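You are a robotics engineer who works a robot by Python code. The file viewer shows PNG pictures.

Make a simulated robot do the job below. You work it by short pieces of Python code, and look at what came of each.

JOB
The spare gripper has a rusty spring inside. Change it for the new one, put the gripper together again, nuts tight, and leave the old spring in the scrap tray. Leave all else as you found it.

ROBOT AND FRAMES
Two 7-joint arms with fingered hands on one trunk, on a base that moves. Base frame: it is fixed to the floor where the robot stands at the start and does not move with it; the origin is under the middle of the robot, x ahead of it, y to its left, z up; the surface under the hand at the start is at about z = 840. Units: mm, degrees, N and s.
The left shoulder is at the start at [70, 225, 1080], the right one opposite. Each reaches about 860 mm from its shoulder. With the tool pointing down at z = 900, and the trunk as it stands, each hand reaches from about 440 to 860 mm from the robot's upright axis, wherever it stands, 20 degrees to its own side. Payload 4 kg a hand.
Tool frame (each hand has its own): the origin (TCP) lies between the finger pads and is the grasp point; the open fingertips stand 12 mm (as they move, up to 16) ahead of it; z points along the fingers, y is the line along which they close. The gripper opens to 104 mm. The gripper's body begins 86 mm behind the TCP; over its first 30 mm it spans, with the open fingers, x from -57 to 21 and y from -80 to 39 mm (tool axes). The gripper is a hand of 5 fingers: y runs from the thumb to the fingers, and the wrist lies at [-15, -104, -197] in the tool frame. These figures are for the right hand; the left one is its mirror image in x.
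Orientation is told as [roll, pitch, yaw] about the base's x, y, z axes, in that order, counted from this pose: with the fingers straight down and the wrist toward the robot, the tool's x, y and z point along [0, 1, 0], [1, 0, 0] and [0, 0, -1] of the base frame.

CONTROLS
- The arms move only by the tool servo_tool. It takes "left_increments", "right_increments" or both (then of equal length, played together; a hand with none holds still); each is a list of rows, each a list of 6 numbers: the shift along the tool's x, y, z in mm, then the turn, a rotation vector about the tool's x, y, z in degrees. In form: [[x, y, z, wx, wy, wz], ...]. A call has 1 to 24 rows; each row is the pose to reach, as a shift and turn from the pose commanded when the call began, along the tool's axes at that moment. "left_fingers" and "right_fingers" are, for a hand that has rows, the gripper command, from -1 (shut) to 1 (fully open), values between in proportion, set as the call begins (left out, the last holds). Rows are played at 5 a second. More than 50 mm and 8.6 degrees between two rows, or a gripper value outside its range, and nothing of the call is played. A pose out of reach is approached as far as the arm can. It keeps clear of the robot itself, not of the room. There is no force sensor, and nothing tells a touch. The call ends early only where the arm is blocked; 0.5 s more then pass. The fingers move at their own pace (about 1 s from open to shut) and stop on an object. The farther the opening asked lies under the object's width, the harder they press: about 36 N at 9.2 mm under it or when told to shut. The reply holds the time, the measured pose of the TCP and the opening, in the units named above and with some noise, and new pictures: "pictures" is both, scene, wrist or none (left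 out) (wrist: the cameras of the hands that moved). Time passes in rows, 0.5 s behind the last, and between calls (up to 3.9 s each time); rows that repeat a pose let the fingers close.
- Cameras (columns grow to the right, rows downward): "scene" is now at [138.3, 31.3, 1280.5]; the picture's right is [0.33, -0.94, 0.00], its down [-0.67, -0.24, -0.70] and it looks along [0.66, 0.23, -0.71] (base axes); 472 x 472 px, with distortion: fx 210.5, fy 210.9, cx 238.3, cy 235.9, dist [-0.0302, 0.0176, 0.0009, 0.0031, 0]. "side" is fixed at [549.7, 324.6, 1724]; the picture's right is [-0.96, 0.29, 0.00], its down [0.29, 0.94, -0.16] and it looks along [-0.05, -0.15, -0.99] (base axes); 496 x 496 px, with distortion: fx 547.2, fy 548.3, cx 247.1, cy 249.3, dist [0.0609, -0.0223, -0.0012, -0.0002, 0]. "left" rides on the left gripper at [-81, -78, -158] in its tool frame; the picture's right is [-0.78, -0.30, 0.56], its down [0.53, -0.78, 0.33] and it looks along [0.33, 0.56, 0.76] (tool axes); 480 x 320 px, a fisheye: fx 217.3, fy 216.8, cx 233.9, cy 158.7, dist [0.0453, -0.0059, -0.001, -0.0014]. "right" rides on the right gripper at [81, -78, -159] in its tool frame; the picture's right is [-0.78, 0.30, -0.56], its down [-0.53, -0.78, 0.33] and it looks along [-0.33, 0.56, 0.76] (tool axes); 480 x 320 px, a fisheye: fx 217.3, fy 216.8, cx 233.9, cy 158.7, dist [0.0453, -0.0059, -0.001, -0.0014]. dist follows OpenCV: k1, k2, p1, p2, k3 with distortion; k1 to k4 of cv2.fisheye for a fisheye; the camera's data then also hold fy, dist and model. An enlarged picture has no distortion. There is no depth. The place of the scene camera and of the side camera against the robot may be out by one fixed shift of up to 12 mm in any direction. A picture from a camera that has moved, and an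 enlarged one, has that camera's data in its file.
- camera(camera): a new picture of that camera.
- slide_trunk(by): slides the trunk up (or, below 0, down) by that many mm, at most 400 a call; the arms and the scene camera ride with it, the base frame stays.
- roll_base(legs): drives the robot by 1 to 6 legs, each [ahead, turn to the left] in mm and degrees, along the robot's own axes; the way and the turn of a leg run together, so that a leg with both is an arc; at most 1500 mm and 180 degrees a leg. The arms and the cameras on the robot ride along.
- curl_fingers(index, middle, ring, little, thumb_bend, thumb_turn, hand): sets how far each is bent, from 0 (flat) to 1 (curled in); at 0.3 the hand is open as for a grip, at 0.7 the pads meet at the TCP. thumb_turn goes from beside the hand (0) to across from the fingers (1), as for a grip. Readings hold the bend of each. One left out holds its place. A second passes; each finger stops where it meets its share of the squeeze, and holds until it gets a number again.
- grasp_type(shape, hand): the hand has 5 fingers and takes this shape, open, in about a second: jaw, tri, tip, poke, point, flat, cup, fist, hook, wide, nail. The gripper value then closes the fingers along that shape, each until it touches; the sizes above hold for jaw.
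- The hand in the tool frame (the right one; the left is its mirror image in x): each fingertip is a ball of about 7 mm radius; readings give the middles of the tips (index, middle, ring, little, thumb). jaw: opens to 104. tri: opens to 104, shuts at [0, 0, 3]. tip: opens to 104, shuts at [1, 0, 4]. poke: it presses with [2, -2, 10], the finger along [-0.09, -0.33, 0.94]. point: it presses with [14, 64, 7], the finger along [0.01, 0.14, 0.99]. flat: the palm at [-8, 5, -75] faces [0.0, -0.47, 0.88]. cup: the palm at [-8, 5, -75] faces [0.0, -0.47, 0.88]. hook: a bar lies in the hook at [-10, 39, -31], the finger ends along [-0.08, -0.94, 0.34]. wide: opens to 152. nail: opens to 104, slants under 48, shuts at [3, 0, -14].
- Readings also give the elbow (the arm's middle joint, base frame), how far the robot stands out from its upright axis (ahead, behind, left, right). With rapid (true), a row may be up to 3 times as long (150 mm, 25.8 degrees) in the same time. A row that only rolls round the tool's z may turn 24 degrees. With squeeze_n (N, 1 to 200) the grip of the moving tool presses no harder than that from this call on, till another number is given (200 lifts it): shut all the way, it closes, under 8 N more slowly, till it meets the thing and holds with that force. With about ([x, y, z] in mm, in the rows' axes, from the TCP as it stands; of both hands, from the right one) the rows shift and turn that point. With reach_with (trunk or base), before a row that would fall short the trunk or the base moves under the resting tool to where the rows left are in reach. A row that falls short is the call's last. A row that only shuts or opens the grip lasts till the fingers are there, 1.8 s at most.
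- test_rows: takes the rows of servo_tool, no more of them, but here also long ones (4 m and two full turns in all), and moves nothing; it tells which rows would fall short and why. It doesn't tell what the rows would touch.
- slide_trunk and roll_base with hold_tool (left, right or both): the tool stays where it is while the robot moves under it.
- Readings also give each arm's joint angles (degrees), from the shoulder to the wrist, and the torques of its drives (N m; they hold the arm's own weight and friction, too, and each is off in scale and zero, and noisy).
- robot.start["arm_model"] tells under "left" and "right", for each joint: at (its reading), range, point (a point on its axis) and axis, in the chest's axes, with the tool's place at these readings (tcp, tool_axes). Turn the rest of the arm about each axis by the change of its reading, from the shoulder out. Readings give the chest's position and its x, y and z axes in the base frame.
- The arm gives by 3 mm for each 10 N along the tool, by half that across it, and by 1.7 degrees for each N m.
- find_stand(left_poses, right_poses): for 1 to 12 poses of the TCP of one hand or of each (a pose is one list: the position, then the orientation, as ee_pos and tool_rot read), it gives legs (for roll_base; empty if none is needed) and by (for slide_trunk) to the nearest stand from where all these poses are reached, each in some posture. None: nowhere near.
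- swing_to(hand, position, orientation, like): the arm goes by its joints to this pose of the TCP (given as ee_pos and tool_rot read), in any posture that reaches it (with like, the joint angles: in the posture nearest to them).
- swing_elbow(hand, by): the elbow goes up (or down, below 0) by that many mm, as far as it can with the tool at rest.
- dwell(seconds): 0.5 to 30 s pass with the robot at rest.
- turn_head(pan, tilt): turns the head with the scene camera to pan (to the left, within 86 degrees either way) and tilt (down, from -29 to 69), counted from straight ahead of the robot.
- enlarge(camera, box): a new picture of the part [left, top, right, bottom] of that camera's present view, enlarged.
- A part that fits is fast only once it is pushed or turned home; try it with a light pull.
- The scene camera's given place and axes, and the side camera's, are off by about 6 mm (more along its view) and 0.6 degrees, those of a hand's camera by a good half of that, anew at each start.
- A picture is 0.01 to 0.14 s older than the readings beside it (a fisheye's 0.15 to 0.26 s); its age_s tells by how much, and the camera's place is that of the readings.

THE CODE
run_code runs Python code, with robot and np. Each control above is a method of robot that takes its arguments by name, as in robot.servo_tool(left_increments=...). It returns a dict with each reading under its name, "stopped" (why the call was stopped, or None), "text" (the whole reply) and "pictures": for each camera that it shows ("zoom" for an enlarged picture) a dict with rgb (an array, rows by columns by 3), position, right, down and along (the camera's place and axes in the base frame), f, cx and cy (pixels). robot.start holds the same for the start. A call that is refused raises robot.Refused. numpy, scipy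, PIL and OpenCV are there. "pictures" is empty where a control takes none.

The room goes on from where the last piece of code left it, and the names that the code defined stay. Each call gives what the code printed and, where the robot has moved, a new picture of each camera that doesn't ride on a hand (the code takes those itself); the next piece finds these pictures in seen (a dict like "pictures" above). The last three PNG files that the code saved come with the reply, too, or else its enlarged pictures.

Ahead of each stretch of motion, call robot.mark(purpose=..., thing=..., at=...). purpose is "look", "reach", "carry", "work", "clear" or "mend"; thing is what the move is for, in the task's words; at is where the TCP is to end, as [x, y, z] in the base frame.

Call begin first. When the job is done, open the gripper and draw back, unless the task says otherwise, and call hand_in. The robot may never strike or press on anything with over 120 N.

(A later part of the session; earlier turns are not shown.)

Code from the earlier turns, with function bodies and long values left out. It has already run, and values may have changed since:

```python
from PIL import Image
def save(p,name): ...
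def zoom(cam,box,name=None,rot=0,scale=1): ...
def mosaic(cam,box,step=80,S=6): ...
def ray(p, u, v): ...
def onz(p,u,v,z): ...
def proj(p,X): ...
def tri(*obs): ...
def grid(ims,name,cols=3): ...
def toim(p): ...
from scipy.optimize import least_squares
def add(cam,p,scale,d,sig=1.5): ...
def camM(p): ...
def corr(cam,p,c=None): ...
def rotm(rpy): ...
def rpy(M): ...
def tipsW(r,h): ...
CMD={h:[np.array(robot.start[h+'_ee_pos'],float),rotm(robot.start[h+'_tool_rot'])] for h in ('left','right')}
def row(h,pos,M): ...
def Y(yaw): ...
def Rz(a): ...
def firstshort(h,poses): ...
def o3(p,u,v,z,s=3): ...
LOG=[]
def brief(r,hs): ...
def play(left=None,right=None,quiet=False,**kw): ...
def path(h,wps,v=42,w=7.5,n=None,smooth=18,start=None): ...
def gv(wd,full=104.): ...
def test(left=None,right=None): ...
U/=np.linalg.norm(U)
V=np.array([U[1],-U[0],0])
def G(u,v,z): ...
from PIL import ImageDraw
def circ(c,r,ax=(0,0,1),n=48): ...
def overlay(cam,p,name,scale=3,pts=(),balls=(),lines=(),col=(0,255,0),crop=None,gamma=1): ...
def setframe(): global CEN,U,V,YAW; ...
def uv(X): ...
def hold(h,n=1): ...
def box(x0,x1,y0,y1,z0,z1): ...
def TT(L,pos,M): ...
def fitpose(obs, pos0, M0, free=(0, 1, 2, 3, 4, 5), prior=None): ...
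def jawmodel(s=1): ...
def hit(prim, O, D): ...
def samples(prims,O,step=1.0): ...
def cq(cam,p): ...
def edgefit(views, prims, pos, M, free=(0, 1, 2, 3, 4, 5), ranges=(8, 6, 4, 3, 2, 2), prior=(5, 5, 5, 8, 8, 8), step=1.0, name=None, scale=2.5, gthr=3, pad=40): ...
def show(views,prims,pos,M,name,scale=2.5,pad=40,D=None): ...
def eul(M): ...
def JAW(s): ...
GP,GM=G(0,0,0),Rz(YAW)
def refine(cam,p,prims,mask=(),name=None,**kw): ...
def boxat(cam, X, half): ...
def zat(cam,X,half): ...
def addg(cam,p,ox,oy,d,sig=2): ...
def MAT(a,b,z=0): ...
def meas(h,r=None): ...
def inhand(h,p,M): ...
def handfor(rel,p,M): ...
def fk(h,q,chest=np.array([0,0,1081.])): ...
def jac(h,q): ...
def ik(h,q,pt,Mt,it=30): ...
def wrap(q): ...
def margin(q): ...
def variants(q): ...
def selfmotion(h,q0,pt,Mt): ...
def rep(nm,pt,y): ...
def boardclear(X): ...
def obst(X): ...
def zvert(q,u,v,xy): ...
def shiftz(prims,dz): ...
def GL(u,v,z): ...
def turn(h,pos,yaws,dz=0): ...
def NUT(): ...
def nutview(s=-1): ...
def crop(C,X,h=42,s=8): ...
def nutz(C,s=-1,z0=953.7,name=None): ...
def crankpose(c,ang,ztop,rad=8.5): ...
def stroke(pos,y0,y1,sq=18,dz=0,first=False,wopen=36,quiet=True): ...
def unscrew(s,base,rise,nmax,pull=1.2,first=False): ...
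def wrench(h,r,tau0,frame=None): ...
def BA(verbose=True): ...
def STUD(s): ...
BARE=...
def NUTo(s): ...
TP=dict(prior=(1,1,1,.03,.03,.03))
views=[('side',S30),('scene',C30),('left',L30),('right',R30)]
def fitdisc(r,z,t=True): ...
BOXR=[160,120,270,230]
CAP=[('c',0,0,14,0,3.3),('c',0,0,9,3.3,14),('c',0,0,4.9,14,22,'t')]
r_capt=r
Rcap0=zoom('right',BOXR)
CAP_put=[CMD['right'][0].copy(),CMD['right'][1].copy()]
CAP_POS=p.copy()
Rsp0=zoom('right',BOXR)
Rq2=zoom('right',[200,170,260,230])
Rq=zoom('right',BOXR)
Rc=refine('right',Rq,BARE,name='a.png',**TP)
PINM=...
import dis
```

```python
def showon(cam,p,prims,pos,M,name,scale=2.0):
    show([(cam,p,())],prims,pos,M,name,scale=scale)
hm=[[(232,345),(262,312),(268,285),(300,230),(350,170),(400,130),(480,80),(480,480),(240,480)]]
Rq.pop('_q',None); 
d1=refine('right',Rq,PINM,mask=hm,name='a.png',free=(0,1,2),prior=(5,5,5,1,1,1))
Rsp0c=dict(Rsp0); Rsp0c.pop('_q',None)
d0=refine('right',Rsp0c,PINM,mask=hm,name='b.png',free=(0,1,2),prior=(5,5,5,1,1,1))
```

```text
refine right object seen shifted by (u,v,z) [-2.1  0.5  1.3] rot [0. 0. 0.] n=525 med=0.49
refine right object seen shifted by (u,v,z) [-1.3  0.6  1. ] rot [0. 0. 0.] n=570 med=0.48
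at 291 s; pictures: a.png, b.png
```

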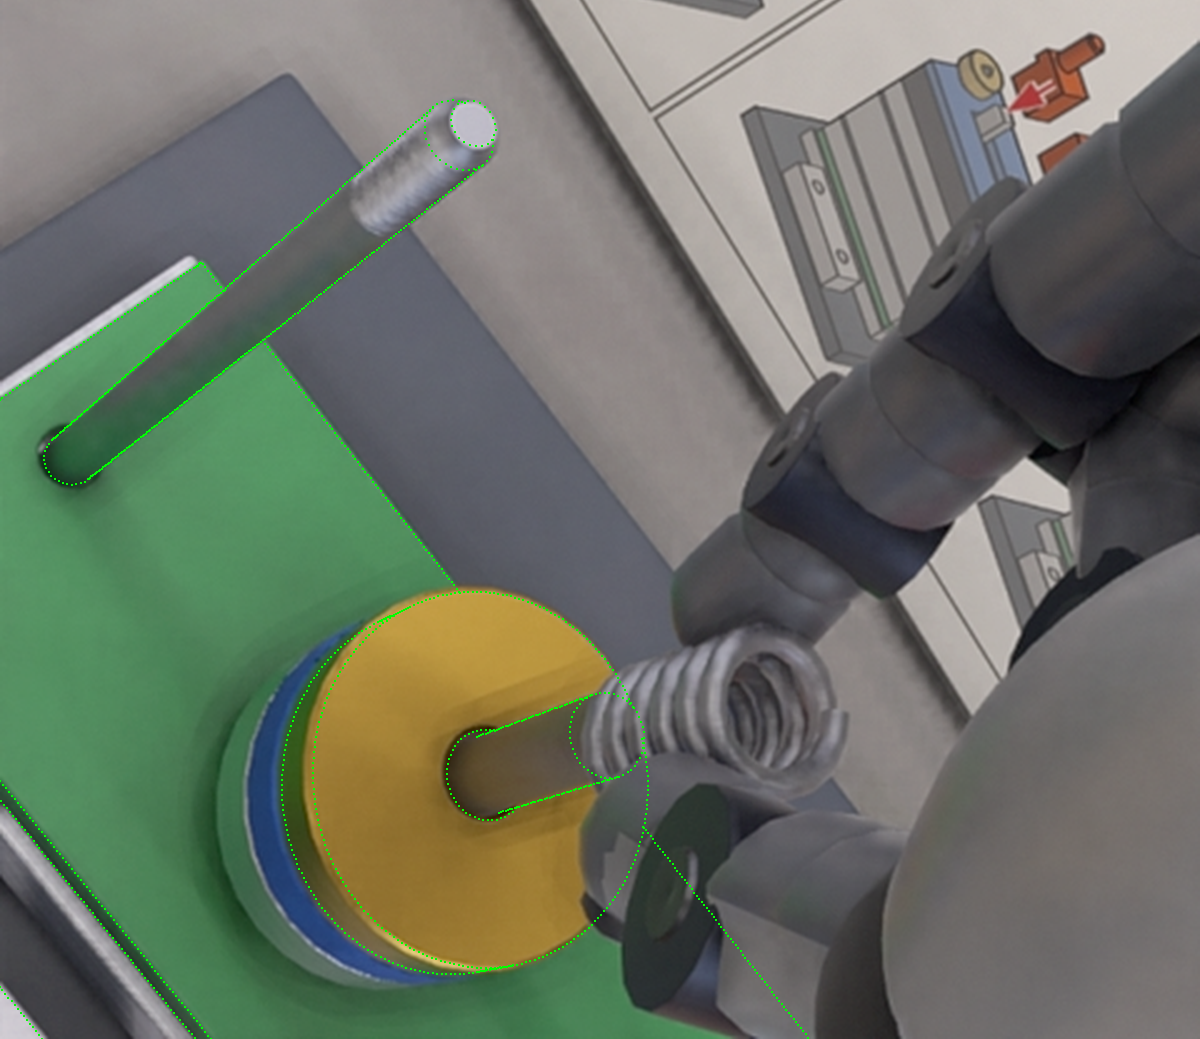

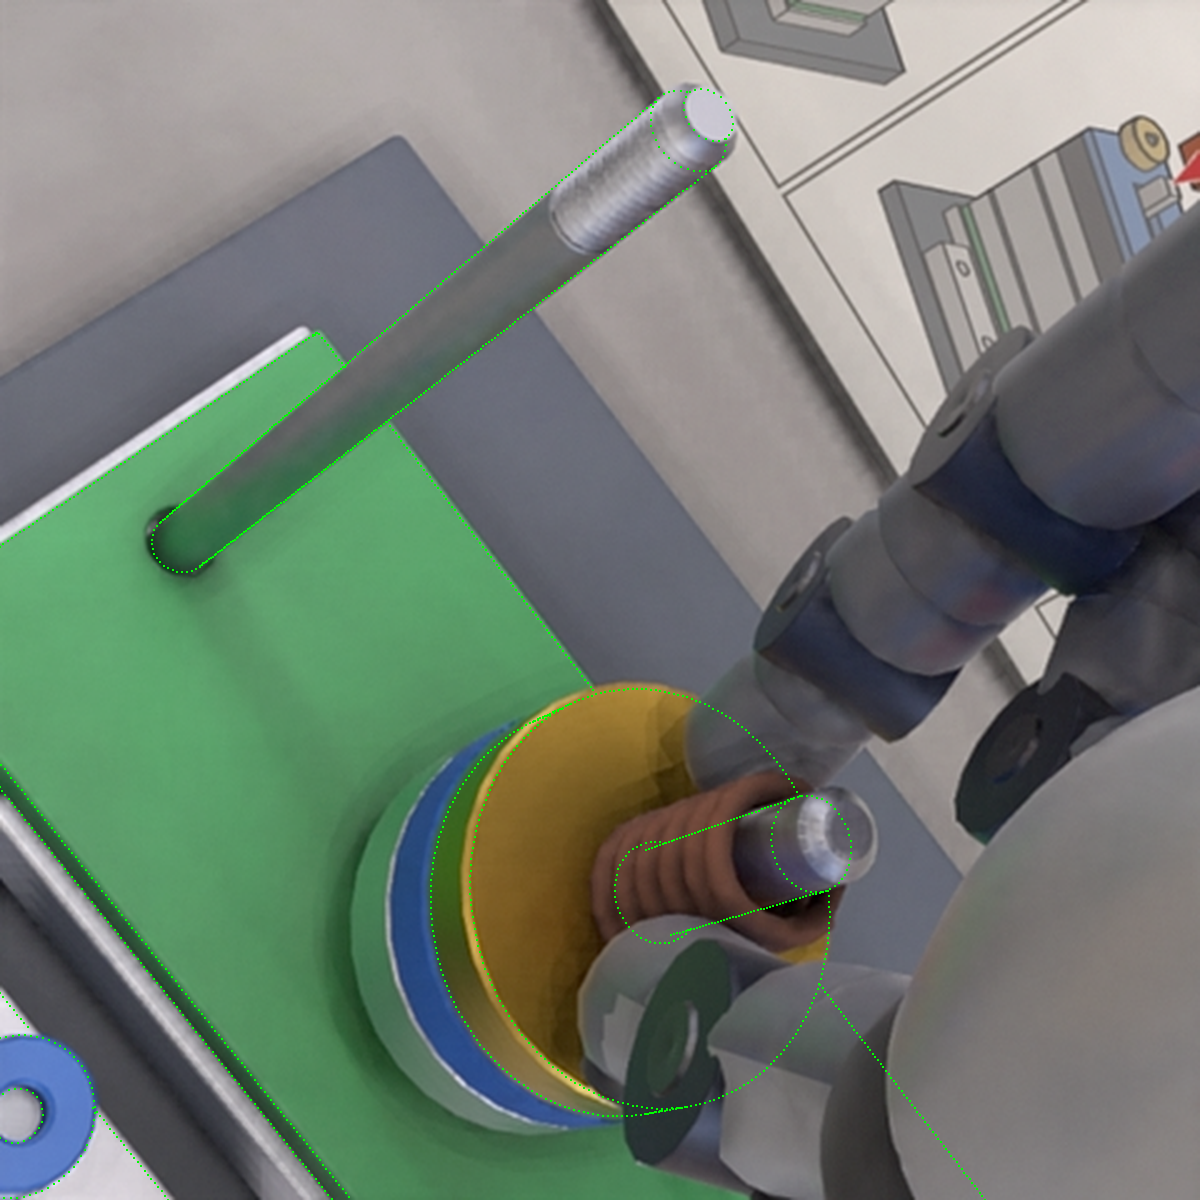

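```python
hs=[[(232,385),(250,368),(275,365),(330,385),(480,385),(480,480),(232,480)]]
SP2=[('c',0,0,7.4,0.8,19.8),('c',0,0,4.7,0,20.5,'t')]
Cq=zat('scene',G(0,0,915),60)
dC=refine('scene',Cq,PINM,name='c.png',free=(0,1,2),prior=(1,1,1,1,1,1),mask=[[(170,0),(330,0),(290,180),(200,180)]])
for z0 in (934,935,936):
    ps,Ms,info=edgefit([('right',Rq,hs)],SP2,G(-1,0,z0),GM,free=(0,1,3,4),ranges=(8,6,4,3,2,2),prior=(5,5,5,8,8,8),name='a.png',scale=6)
    print(z0,uv(ps).round(2),uv(ps+Ms[:,2]*20.5).round(2),info)
Cq2=zat('scene',G(0,0,938),22)
```

```text
refine scene object seen shifted by (u,v,z) [ 0.1 -0.6  0.6] rot [0. 0. 0.] n=1557 med=0.26
934 [ -2.6  -0.5 934. ] [ -2.2  -1.  954.5] n=102 med=0.51
935 [ -2.3  -1.2 935. ] [ -2.3  -0.7 955.5] n=96 med=0.38
936 [ -2.8  -0.9 936. ] [ -2.   -0.7 956.5] n=97 med=0.46
at 291 s; pictures: c.png, a.png
```

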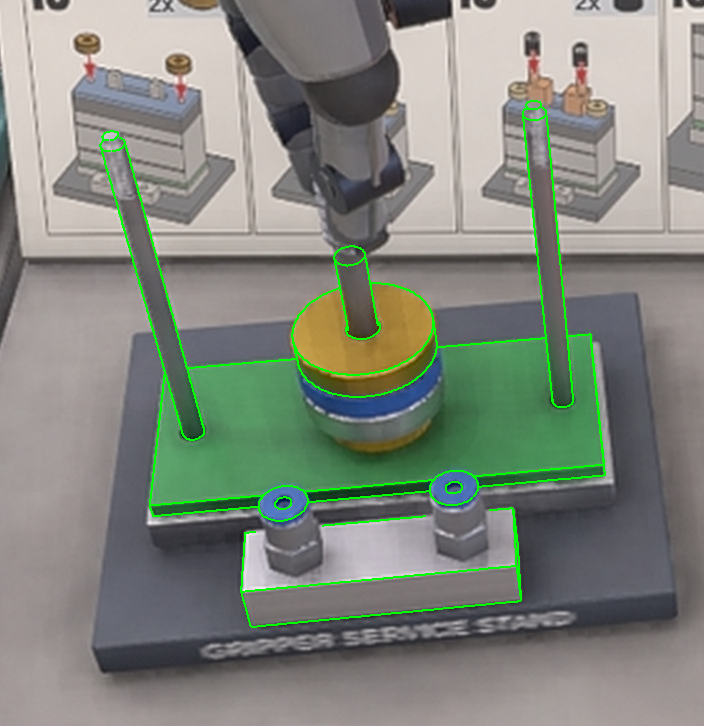

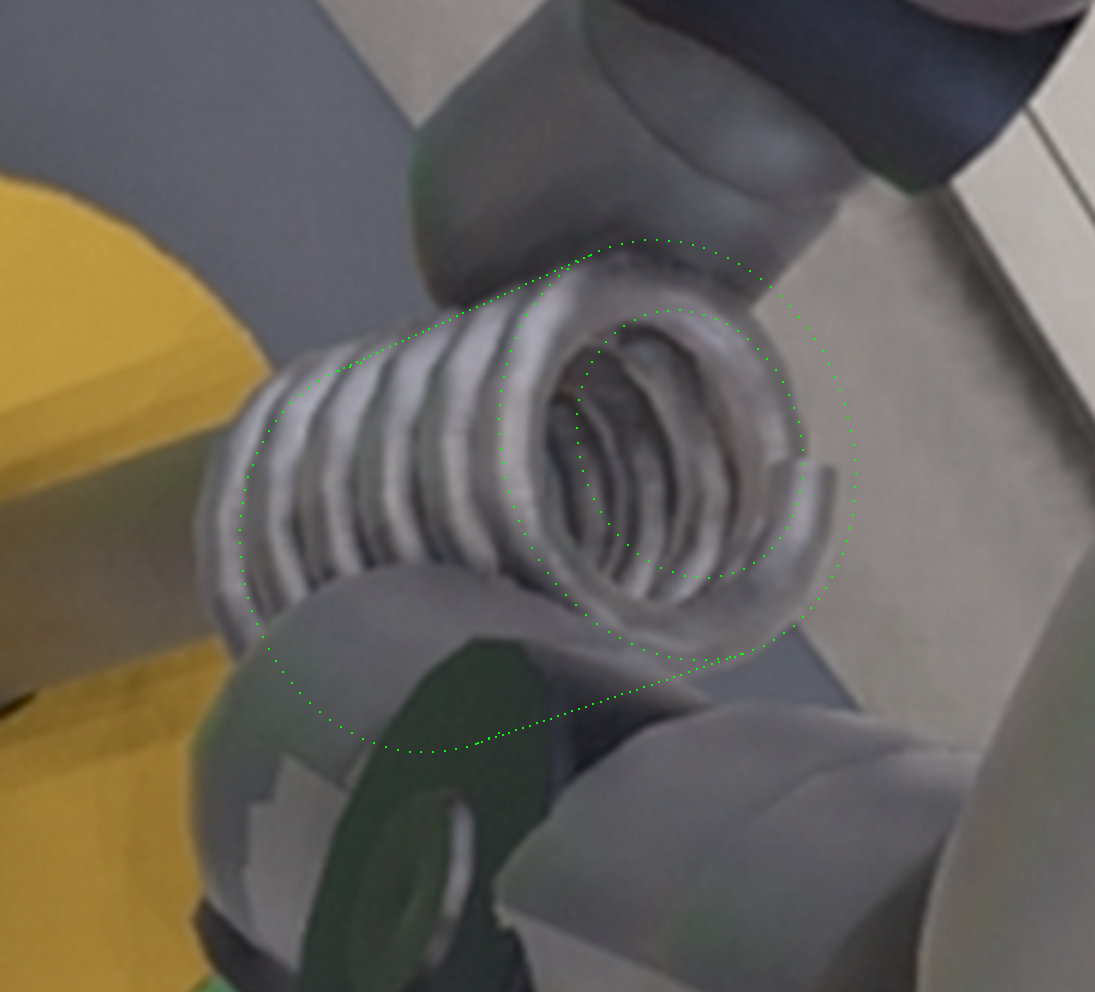

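```python
q=dict(Rq['_q'])
# transfer the refined pose to the closer zoom
def xfer(cam,pref,p):
    q0=corr(cam,{k:v for k,v in pref.items() if k!='_q'}); q1=pref['_q']
    pp={k:v for k,v in p.items() if k!='_q'}
    qq=dict(corr(cam,pp))
    A0=np.array([q0['right'],q0['down'],q0['along']]).T; A1=np.array([q1['right'],q1['down'],q1['along']]).T
    dM=A1@A0.T
    qq['position']=np.array(q1['position'])+dM@(np.array(qq['position'])-np.array(q0['position']))
    for k in ('right','down','along'): qq[k]=dM@np.array(qq[k])
    p['_q']=qq
    return qq
q2=xfer('right',Rq,Rq2)
def rayd(q,u,v):
    d=np.array(q['along'])+(u-q['cx'])/q['f']*np.array(q['right'])+(v-q['cy'])/q['f']*np.array(q['down']); return d/np.linalg.norm(d)
def tor_gap(q,uvp,c,R=6.15,rw=1.3):
    d=rayd(q,*uvp); O=np.array(q['position']); th=np.linspace(0,2*np.pi,360)
    P=c+R*np.c_[np.cos(th),np.sin(th),0*th]
    w=P-O; return np.min(np.linalg.norm(w-np.outer(w@d,d),axis=1))-rw
bot=np.array([(149,410),(156,372),(178,343),(153,442),(165,464)])*480/720
top=np.array([(345,282),(395,297),(426,340),(443,395),(432,443),(390,472),(345,460)])*480/720
for zb in (933.5,934.5,935.5):
    f=lambda x:[tor_gap(q2,p_,G(x[0],x[1],zb+1.3)) for p_ in bot]
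    s=least_squares(f,[-1,0]); 
    f2=lambda x:[tor_gap(q2,p_,G(x[0],x[1],zb+19.0)) for p_ in top]
    s2=least_squares(f2,[-1,0])
    print(zb,'bottom',s.x.round(2),s.fun.round(2),'top',s2.x.round(2),s2.fun.round(2))
print(uv(q2['position']))
qc=xfer('scene',Cq,Cq2)
im=toim(Cq2).resize((1416,1416),Image.BICUBIC); d=ImageDraw.Draw(im)
for (cu,cv,z,rad,col) in [(0,0,927,4,'red'),(0,0,930,2.8,'red'),(0,0,936,7.45,'lime'),(0,0,945,7.45,'lime')]:
    for t in np.linspace(0,2*np.pi,60):
        a,b=proj(qc,G(cu+rad*np.cos(t),cv+rad*np.sin(t),z)); a=(a+.5)*3;b=(b+.5)*3; d.ellipse([a-1,b-1,a+1,b+1],fill=col)
im.crop((400,400,1100,1100)).resize((1050,1050)).save('a.png')
```

```text
933.5 bottom [-1.98 -0.89] [ 0.01  0.05 -0.07  0.07 -0.09] top [-2.59  0.02] [-0.15 -0.26 -0.53  0.03  0.38  0.06 -0.86]
934.5 bottom [-1.75 -1.43] [ 0.01  0.05 -0.07  0.07 -0.1 ] top [-2.29 -0.61] [-0.19 -0.29 -0.56 -0.    0.34  0.01 -0.9 ]
935.5 bottom [-1.52 -1.96] [ 0.02  0.06 -0.08  0.07 -0.1 ] top [-2.39  0.46] [-0.65 -1.01 -0.59 -1.12 -0.15  0.48  0.27]
[  45.1 -100.9 1112.6]
Traceback (most recent call last):
  File "code101", line 33, in <module>
    a,b=proj(qc,G(cu+rad*np.cos(t),cv+rad*np.sin(t),z)); a=(a+.5)*3;b=(b+.5)*3; d.ellipse([a-1,b-1,a+1,b+1],fill=col)
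    ^^^
ValueError: not enough values to unpack (expected 2, got 1)
at 291 s; pictures: none, as the robot has not moved
```

```python
def pj(q,X): return np.asarray(proj(q,X)).reshape(-1)[:2]
def drawc(p,q,circs,name,sc=3,crop=None,size=None):
    im=toim(p); im=im.resize((im.size[0]*sc,im.size[1]*sc),Image.BICUBIC); d=ImageDraw.Draw(im)
    for (cu,cv,z,rad,col) in circs:
        for t in np.linspace(0,2*np.pi,48):
            a,b=pj(q,G(cu+rad*np.cos(t),cv+rad*np.sin(t),z)); a=(a+.5)*sc;b=(b+.5)*sc; d.ellipse([a-1,b-1,a+1,b+1],fill=col)
    if crop: im=im.crop(crop)
    if size: im=im.resize(size)
    im.save(name)
drawc(Cq2,qc,[(0,0,927,4,'red'),(0,0,930,2.8,'red'),(-1.75,-1.4,935.8,7.45,'lime'),(-2,-1,945,7.45,'lime')],'a.png',crop=(400,400,1100,1100),size=(1050,1050))
drawc(Rq2,q2,[(0,0,927,4,'red'),(0,0,930,2.8,'red'),(-1.75,-1.4,935.8,7.45,'lime'),(-2.3,-0.6,953.5,7.45,'lime')],'b.png',sc=2)
```

```text
at 291 s; pictures: a.png, b.png
```

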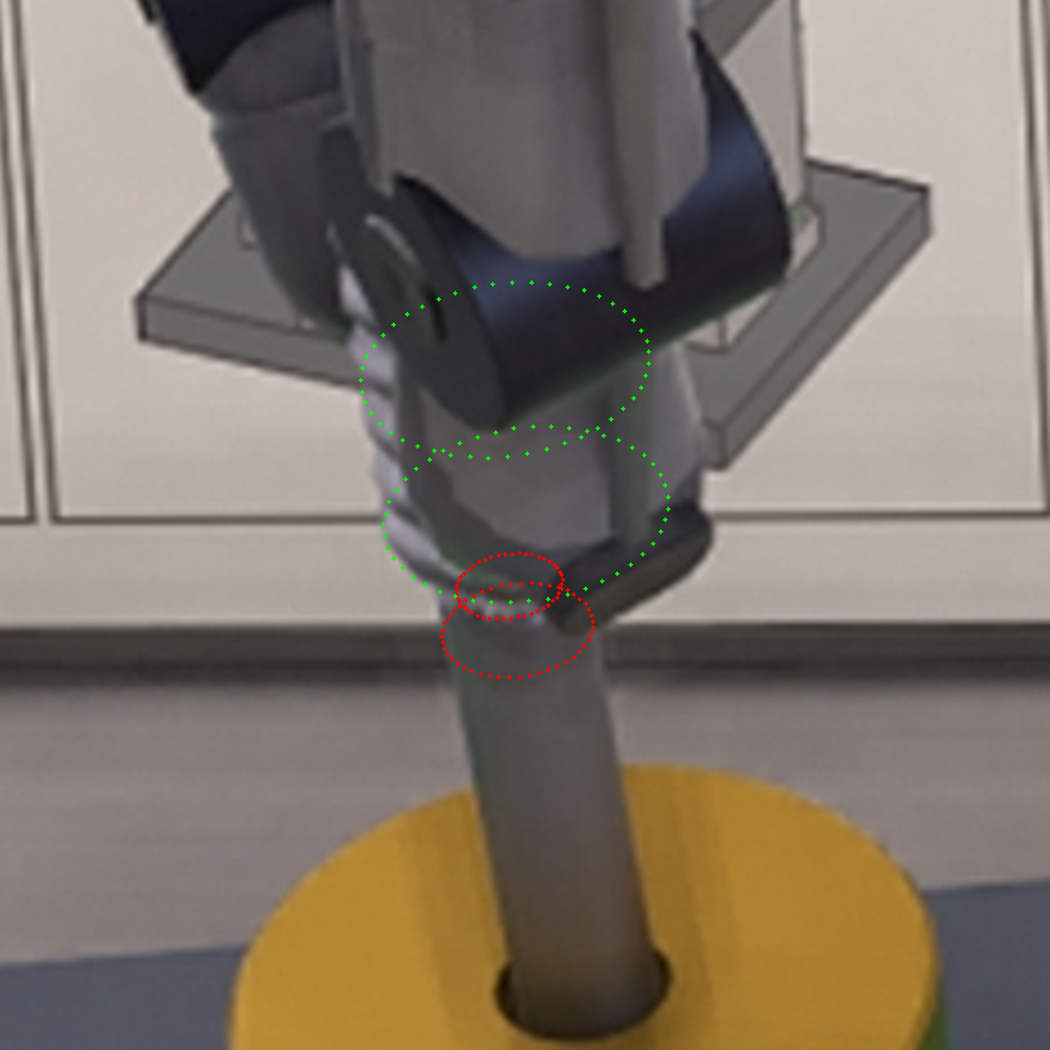

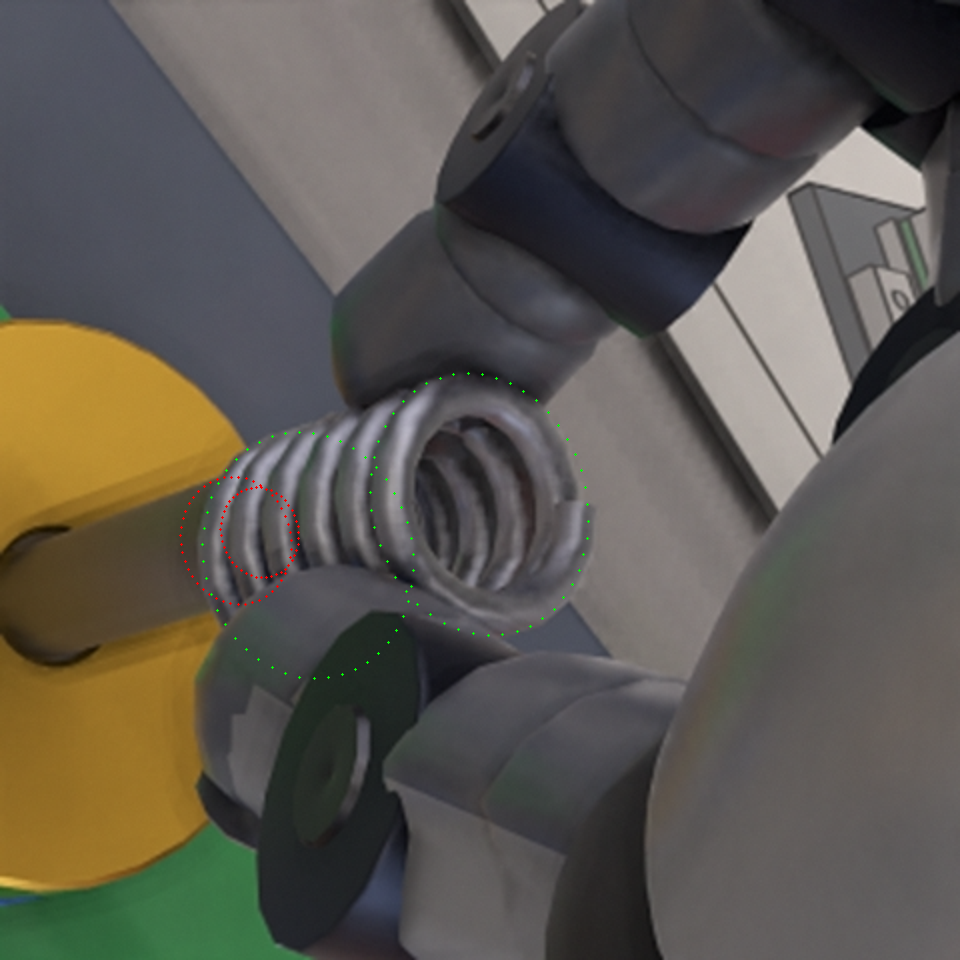

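```python
p0=CMD['right'][0]+1.8*U+1.2*V
pr=[(p0+[0,0,dz],Y(50)) for dz in (-1,-3,-6,-9,-12,-12.3)]
r=play(right=pr)
Rq=zoom('right',BOXR); Cq2=zat('scene',G(0,0,930),22)
grid([toim(Rq).resize((720,720)),toim(Cq2).resize((720,720))],'a.png',cols=2)
```

```text
t=292.0 right pos [508.1 293.  940.3] rot [-0.1, 0.0, 49.9] dpos [-1.4  1.6 -0.1] drot [-0.1 -0.1 -0.1] w 5.6 stopped None
   tips [[1.2, 10.2, 5.2], [-7.6, -3.1, -59.3], [-24.2, -4.6, -64.2], [-36.9, -4.8, -71.5], [1.2, -14.1, 3.1]] q [102.0, -19.0, -94.5, 59.8, -96.1, 56.6, -145.5] tau [15.4, 3.0, 5.84, -3.49, -0.17, -0.4, 0.07]
at 292 s; pictures: scene, side, a.png
```

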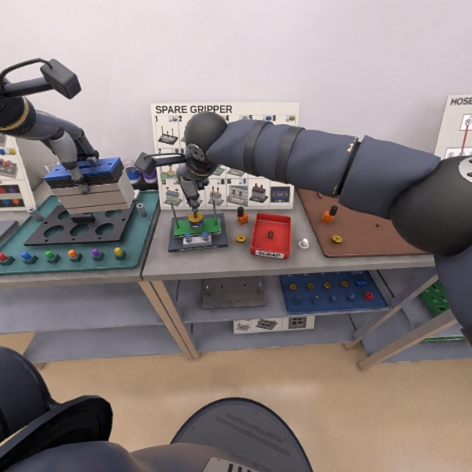

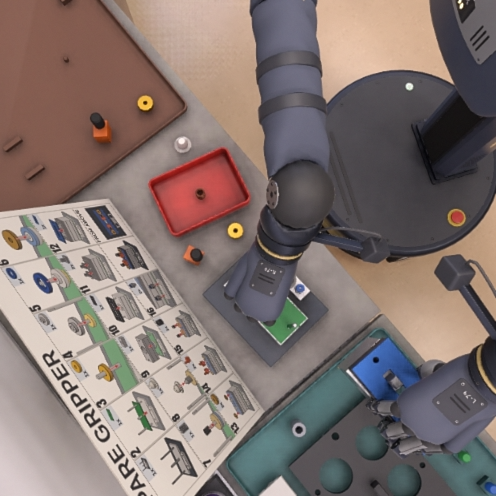

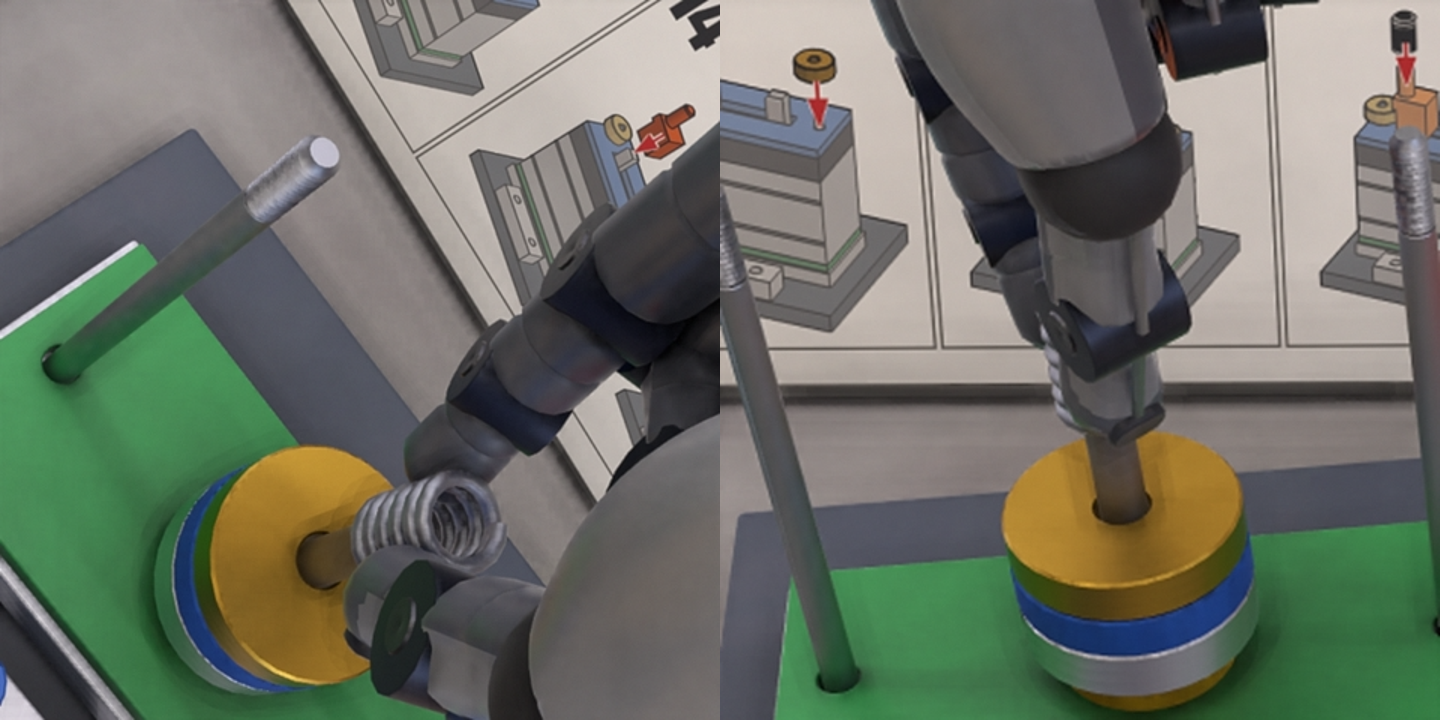

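```python
p0=CMD['right'][0]-0.8*U
pr=[(p0+[0,0,dz],Y(50)) for dz in (-5,-11,-16,-19)]
r=play(right=pr)
Rq=zoom('right',BOXR)
robot.mark(purpose='clear',thing='new spring',at=(CMD['right'][0]+[0,0,80]).tolist())
r=play(right=hold('right',3),right_fingers=gv(30))
Rq1=zoom('right',BOXR); Cq2=zat('scene',G(0,0,920),22)
grid([toim(Rq),toim(Rq1),toim(Cq2)],'a.png',cols=3)
```

```text
t=293.1 right pos [508.  291.4 921.9] rot [-0.2, -0.1, 49.9] dpos [-1.9  0.7  0.5] drot [-0.1 -0.2 -0.1] w 5.8 stopped None
   tips [[1.2, 10.2, 5.2], [-7.6, -3.1, -59.3], [-24.2, -4.6, -64.2], [-36.9, -4.8, -71.5], [0.0, -13.6, 3.3]] q [98.5, -18.7, -93.2, 60.7, -100.7, 57.1, -144.6] tau [15.09, 2.43, 5.64, -2.96, -0.08, -0.15, 0.07]
t=294.8 right pos [507.7 290.9 922.1] rot [-0.2, -0.1, 49.9] dpos [-2.2  0.2  0.7] drot [-0.1 -0.2 -0.1] w 30.9 stopped None
   tips [[-0.1, 21.6, 3.8], [-8.9, -4.7, -48.3], [-25.1, -7.3, -55.3], [-35.9, -8.7, -62.3], [-0.5, -22.3, 2.2]] q [98.5, -18.6, -93.2, 60.8, -100.7, 57.1, -144.6] tau [15.68, 2.68, 6.12, -3.45, -0.23, -0.47, 0.05]
at 295 s; pictures: scene, side, a.png
```

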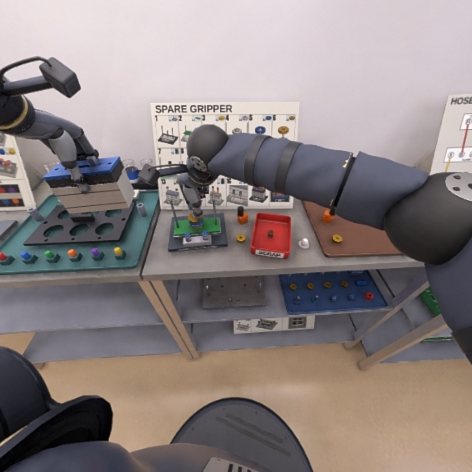

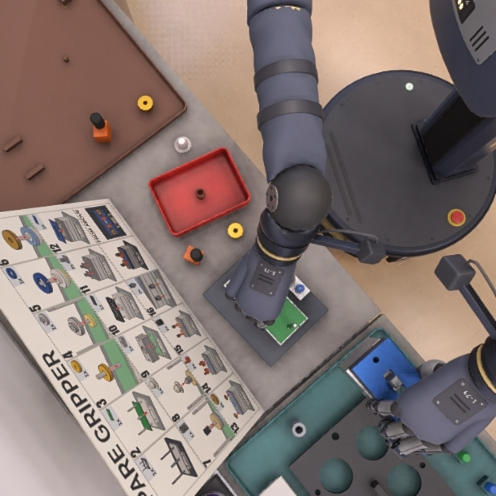

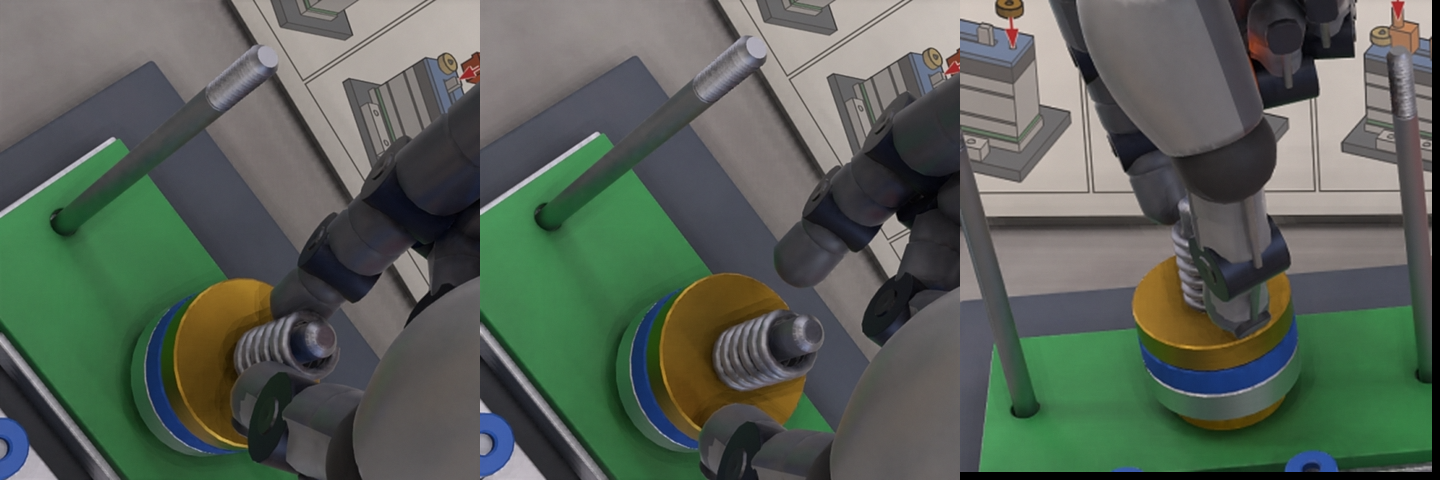

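```python
p0=CMD['right'][0].copy(); tg=CAP_put[0].copy()
robot.mark(purpose='reach',thing='spring cap',at=tg.tolist())
pr=path('right',[(p0+[0,0,40],50),(p0+[0,-3,82],50),((520,200,1005),44),((550,60,965),30),(tg+[0,0,60],25),(tg+[0,0,18],25)],v=44)
pr+=[(tg+[0,0,17.7],Y(25))]
for p_,M_ in pr: print(p_.round(0))
r=play(right=pr,right_fingers=gv(33))
Rq=zoom('right',BOXR)
pc,Mc,info=edgefit([('right',Rq,hm)],CAP,np.array(CAP_POS,float),np.eye(3),free=(0,1),name='a.png')
print(pc,info,inhand('right',pc,Mc)[0])
```

```text
[510. 291. 933.]
[510. 291. 966.]
[ 510.  281. 1004.]
[ 515.  237. 1005.]
[ 521.  193. 1005.]
[529. 150. 999.]
[538. 108. 986.]
[548.  69. 969.]
[558.  30. 949.]
[565.   2. 917.]
[565.   2. 884.]
[565.   2. 872.]
[565.   2. 872.]
t=297.8 right pos [564.9   2.5 873.1] rot [-0.2, 0.2, 25.2] dpos [-0.1  0.5  1. ] drot [-0.3  0.1  0.2] w 33.1 stopped None
   tips [[0.7, 23.1, 3.8], [-9.1, -3.7, -46.6], [-25.1, -7.3, -55.3], [-36.0, -8.2, -62.2], [0.5, -25.1, 2.9]] q [97.0, 25.1, -99.9, 100.8, -116.8, 60.4, -119.8] tau [16.77, 0.53, 7.54, -2.88, -0.39, -0.17, 0.06]
[564.84216417   2.18364528 841.3       ] n=203 med=0.50 [-0.1506151  -0.07602486 31.8011786 ]
at 298 s; pictures: scene, side, a.png
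```

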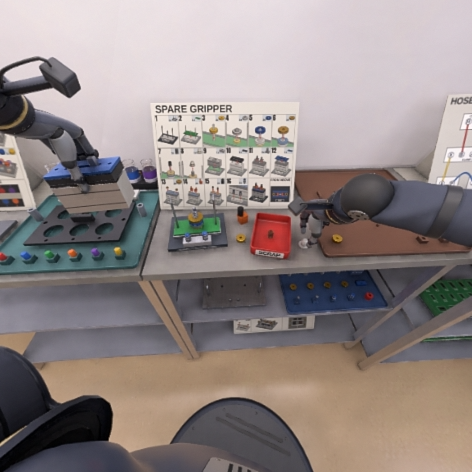

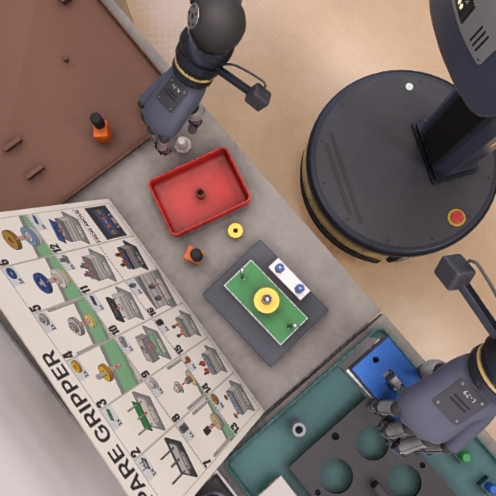

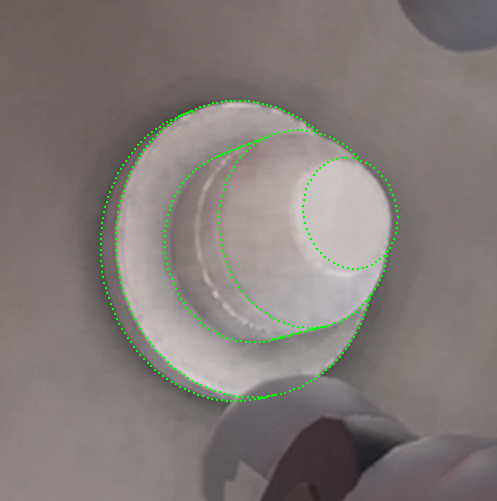

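```python
tg=np.array([565.0,1.6,854.0])
r=play(right=[(tg+[0,0,9],Y(25)),(tg+[0,0,3],Y(25)),(tg,Y(25))])
r=play(right=hold('right',5),right_fingers=-1,squeeze_n=10)
Rq=zoom('right',BOXR)
grid([toim(Rq),toim(Rcap0)],'a.png',cols=2)
print(r_capt['right_grip_width'], r_capt['right_fingertips'])
```

```text
t=298.7 right pos [564.6   1.8 855.3] rot [-0.2, 0.2, 25.2] dpos [-0.4  0.2  1.3] drot [-0.3  0.1  0.2] w 33.1 stopped None
   tips [[0.7, 23.1, 3.8], [-9.1, -3.7, -46.6], [-25.1, -7.3, -55.3], [-36.0, -8.2, -62.2], [0.5, -25.1, 2.9]] q [95.2, 25.0, -100.9, 100.6, -119.2, 59.2, -118.8] tau [16.21, 0.67, 7.32, -2.77, -0.5, -0.23, 0.09]
t=301.0 right pos [565.    1.4 855.5] rot [-0.2, 0.2, 25.2] dpos [ 0.  -0.2  1.5] drot [-0.3  0.1  0.2] w 14.5 stopped None
   tips [[1.1, 11.9, 3.8], [-7.3, -3.5, -58.0], [-25.3, -5.6, -63.9], [-35.9, -7.6, -69.5], [-0.1, -14.8, 3.3]] q [95.2, 25.0, -100.9, 100.6, -119.2, 59.2, -118.8] tau [16.56, 0.82, 7.42, -2.7, -0.43, -0.21, 0.05]
16.7 [[1.4, 16.2, 4.1], [-8.2, -5.0, -46.6], [-25.2, -7.5, -55.3], [-36.6, -8.2, -61.8], [0.4, -17.0, 2.8]]
at 301 s; pictures: scene, side, a.png
```

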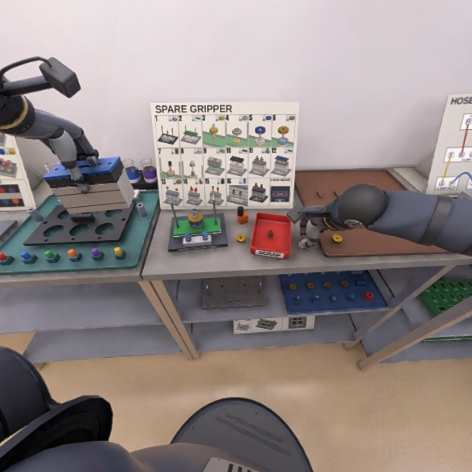

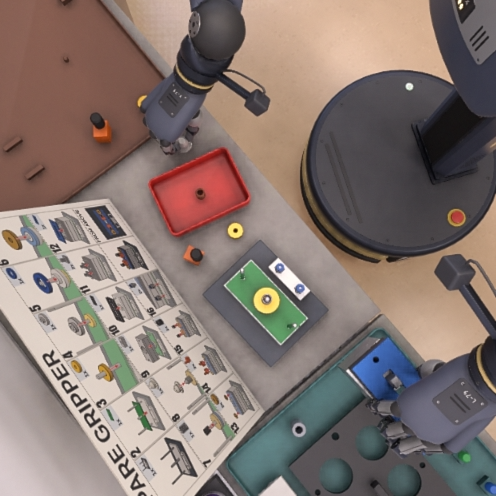

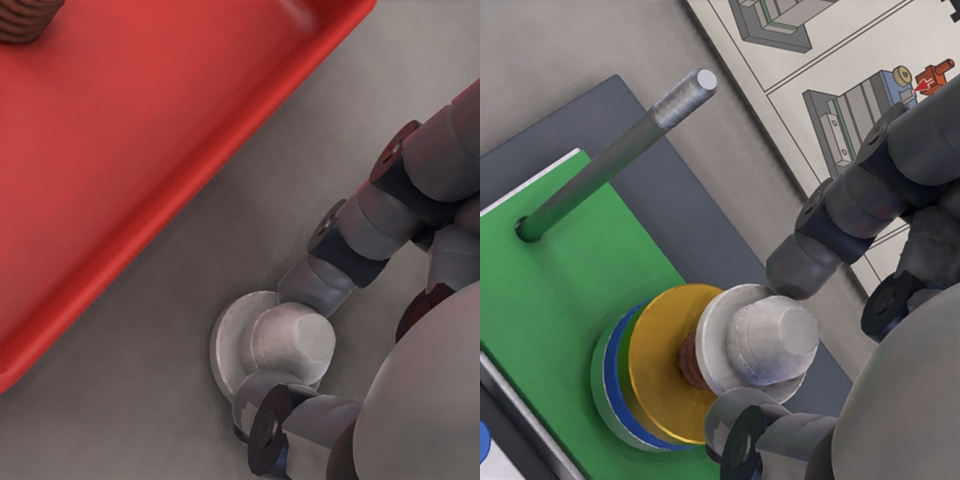

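```python
print(type(LOG),len(LOG))
for e in LOG[-24:]:
    try:
        print(e['time_s'],e['right_ee_pos'],e['right_grip_width'],e['right_fingertips'][0],e['right_fingertips'][4])
    except Exception as ex:
        print(type(e), str(e)[:200]); break
Rq2=zoom('right',[200,170,260,230]); toim(Rq2).resize((900,900)).save('a.png')
```

```text
<class 'list'> 124
<class 'tuple'> ({'stopped': None, 'text': "time_s: 256.3\nleft_ee_pos: [505.0, 289.0, 1050.1]\nleft_tool_rot: [0.0, 0.3, 27.2]\nleft_grip_width: 48.9\nleft_shape: fingers\nleft_bend: [0.43, 0.42, 0.41, 0.41, 0.35, 1
at 301 s; pictures: a.png
```

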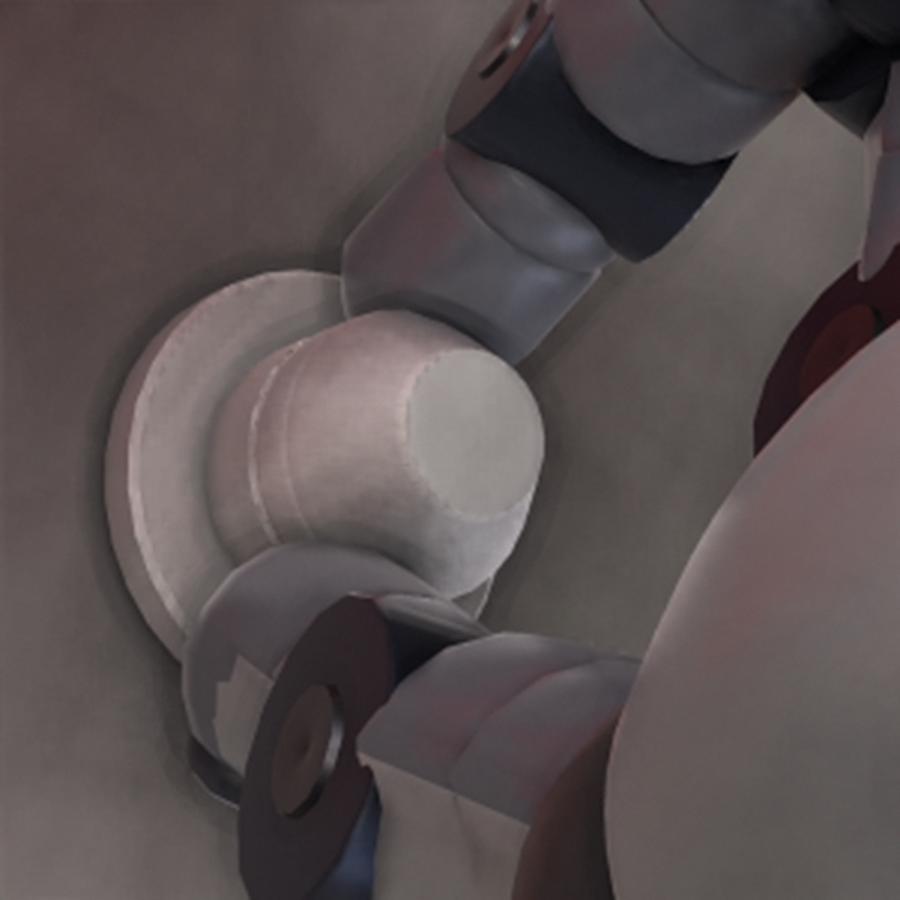

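```python
for e in LOG[-24:]:
    e=e[0]
    print(e['time_s'],e['right_ee_pos'],e['right_grip_width'],e['right_fingertips'][0],e['right_fingertips'][4])
```

```text
256.3 [451.1, -340.6, 1083.2] 103.5 [5.9, 57.9, 2.7] [0.3, -58.4, 2.6]
260.9 [509.3, 149.6, 1039.0] 41.5 [-0.2, 28.9, 4.2] [0.4, -29.9, 2.3]
263.2 [507.9, 291.5, 938.0] 34.9 [0.2, 23.9, 3.6] [-1.0, -25.9, 2.9]
264.0 [507.2, 290.5, 938.4] 16.7 [1.4, 16.2, 4.1] [0.4, -17.0, 2.8]
265.9 [508.1, 289.0, 967.2] 15.1 [0.6, 14.3, 3.7] [-0.7, -14.6, 3.0]
268.7 [563.8, 1.7, 855.7] 14.3 [0.0, 14.4, 3.8] [-0.7, -14.6, 3.0]
269.4 [563.9, 2.0, 854.5] 14.3 [0.0, 14.4, 3.8] [-0.7, -14.6, 3.0]
270.9 [564.0, 1.9, 854.4] 33.0 [-0.2, 23.3, 3.9] [-0.1, -24.4, 3.2]
273.8 [506.5, 288.9, 918.8] 33.3 [-0.2, 23.3, 3.9] [-0.1, -24.4, 3.2]
275.1 [508.7, 292.1, 920.2] 7.9 [1.3, 11.2, 5.2] [0.1, -13.3, 3.3]
276.8 [508.5, 292.1, 960.7] 8.4 [1.3, 10.6, 4.1] [0.5, -13.1, 2.0]
279.1 [559.0, 95.0, 861.3] 8.3 [1.3, 10.6, 4.1] [0.5, -13.1, 2.0]
279.5 [559.8, 95.3, 861.5] 8.3 [1.8, 10.3, 4.2] [0.5, -13.1, 2.0]
281.2 [559.9, 95.3, 861.4] 28.0 [0.1, 22.1, 5.2] [0.6, -23.8, 3.2]
284.2 [712.3, -194.8, 862.2] 28.0 [0.1, 22.1, 5.2] [0.6, -23.8, 3.2]
284.7 [710.8, -191.7, 863.1] 28.0 [0.1, 22.1, 5.2] [0.6, -23.8, 3.2]
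286.7 [711.3, -191.5, 862.8] 7.3 [1.7, 10.1, 4.4] [-0.3, -13.5, 2.6]
290.8 [508.9, 288.9, 953.6] 5.6 [1.5, 9.1, 5.4] [1.2, -14.1, 3.1]
292.0 [508.1, 293.0, 940.3] 5.6 [1.2, 10.2, 5.2] [1.2, -14.1, 3.1]
293.1 [508.0, 291.4, 921.9] 5.8 [1.2, 10.2, 5.2] [0.0, -13.6, 3.3]
294.8 [507.7, 290.9, 922.1] 30.9 [-0.1, 21.6, 3.8] [-0.5, -22.3, 2.2]
297.8 [564.9, 2.5, 873.1] 33.1 [0.7, 23.1, 3.8] [0.5, -25.1, 2.9]
298.7 [564.6, 1.8, 855.3] 33.1 [0.7, 23.1, 3.8] [0.5, -25.1, 2.9]
301.0 [565.0, 1.4, 855.5] 14.5 [1.1, 11.9, 3.8] [-0.1, -14.8, 3.3]
at 301 s; pictures: none, as the robot has not moved
```

```python
p0=CMD['right'][0].copy(); tg=np.array([508.8,290.3,950.5])
robot.mark(purpose='carry',thing='spring cap',at=[508.8,290.3,938])
pr=path('right',[(p0+[0,0,14],25),(p0+[-2,6,70],26),((545,85,975),32),((520,190,1012),44),((508.8,280,1008),50),((508.8,290.3,985),50),(tg,50)],v=44)
pr=[(p0+[0,0,5],Y(25))]+pr+[(tg+[0,0,-0.3],Y(50))]
for p_,M_ in pr: print(p_.round(0))
r=play(right=pr)
Rq=zoom('right',BOXR); Rq2=zoom('right',[200,170,260,230])
Cq=zat('scene',G(0,0,915),60); Cq2=zat('scene',G(0,0,935),22)
hm2=[[(205,330),(225,290),(268,285),(300,230),(350,170),(400,130),(480,80),(480,480),(240,480),(215,390)]]
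refine('right',Rq,PINM,mask=hm2,free=(0,1,2),prior=(5,5,5,1,1,1))
refine('scene',Cq,PINM,free=(0,1,2),prior=(1,1,1,1,1,1),mask=[[(170,0),(330,0),(290,180),(200,180)]])
q2=xfer('right',Rq,Rq2); qc=xfer('scene',Cq,Cq2)
grid([toim(Rq2).resize((720,720)),toim(Cq2).resize((720,720))],'a.png',cols=2)
```

```text
[565.   2. 859.]
[565.   2. 866.]
[564.   4. 902.]
[559.  23. 944.]
[550.  65. 966.]
[539. 107. 986.]
[ 528.  150. 1005.]
[ 519.  197. 1012.]
[ 512.  245. 1011.]
[509. 287. 998.]
[509. 290. 963.]
[509. 290. 950.]
[509. 290. 950.]
t=304.1 right pos [507.9 290.3 949.4] rot [0.1, -0.1, 50.2] dpos [-0.9  0.  -0.8] drot [0.1 0.  0.2] w 14.5 stopped None
   tips [[1.1, 11.9, 3.8], [-7.3, -3.5, -58.0], [-25.3, -5.3, -66.0], [-37.3, -5.0, -70.8], [0.1, -14.8, 1.8]] q [100.5, -18.5, -90.4, 60.2, -99.0, 59.6, -146.4] tau [15.48, 2.64, 6.13, -3.64, -0.18, -0.49, -0.01]
refine right object seen shifted by (u,v,z) [-0.2  0.2  2. ] rot [0. 0. 0.] n=512 med=0.30
refine scene object seen shifted by (u,v,z) [ 0.  -0.5  0.5] rot [0. 0. 0.] n=1538 med=0.25
at 304 s; pictures: scene, side, a.png
```

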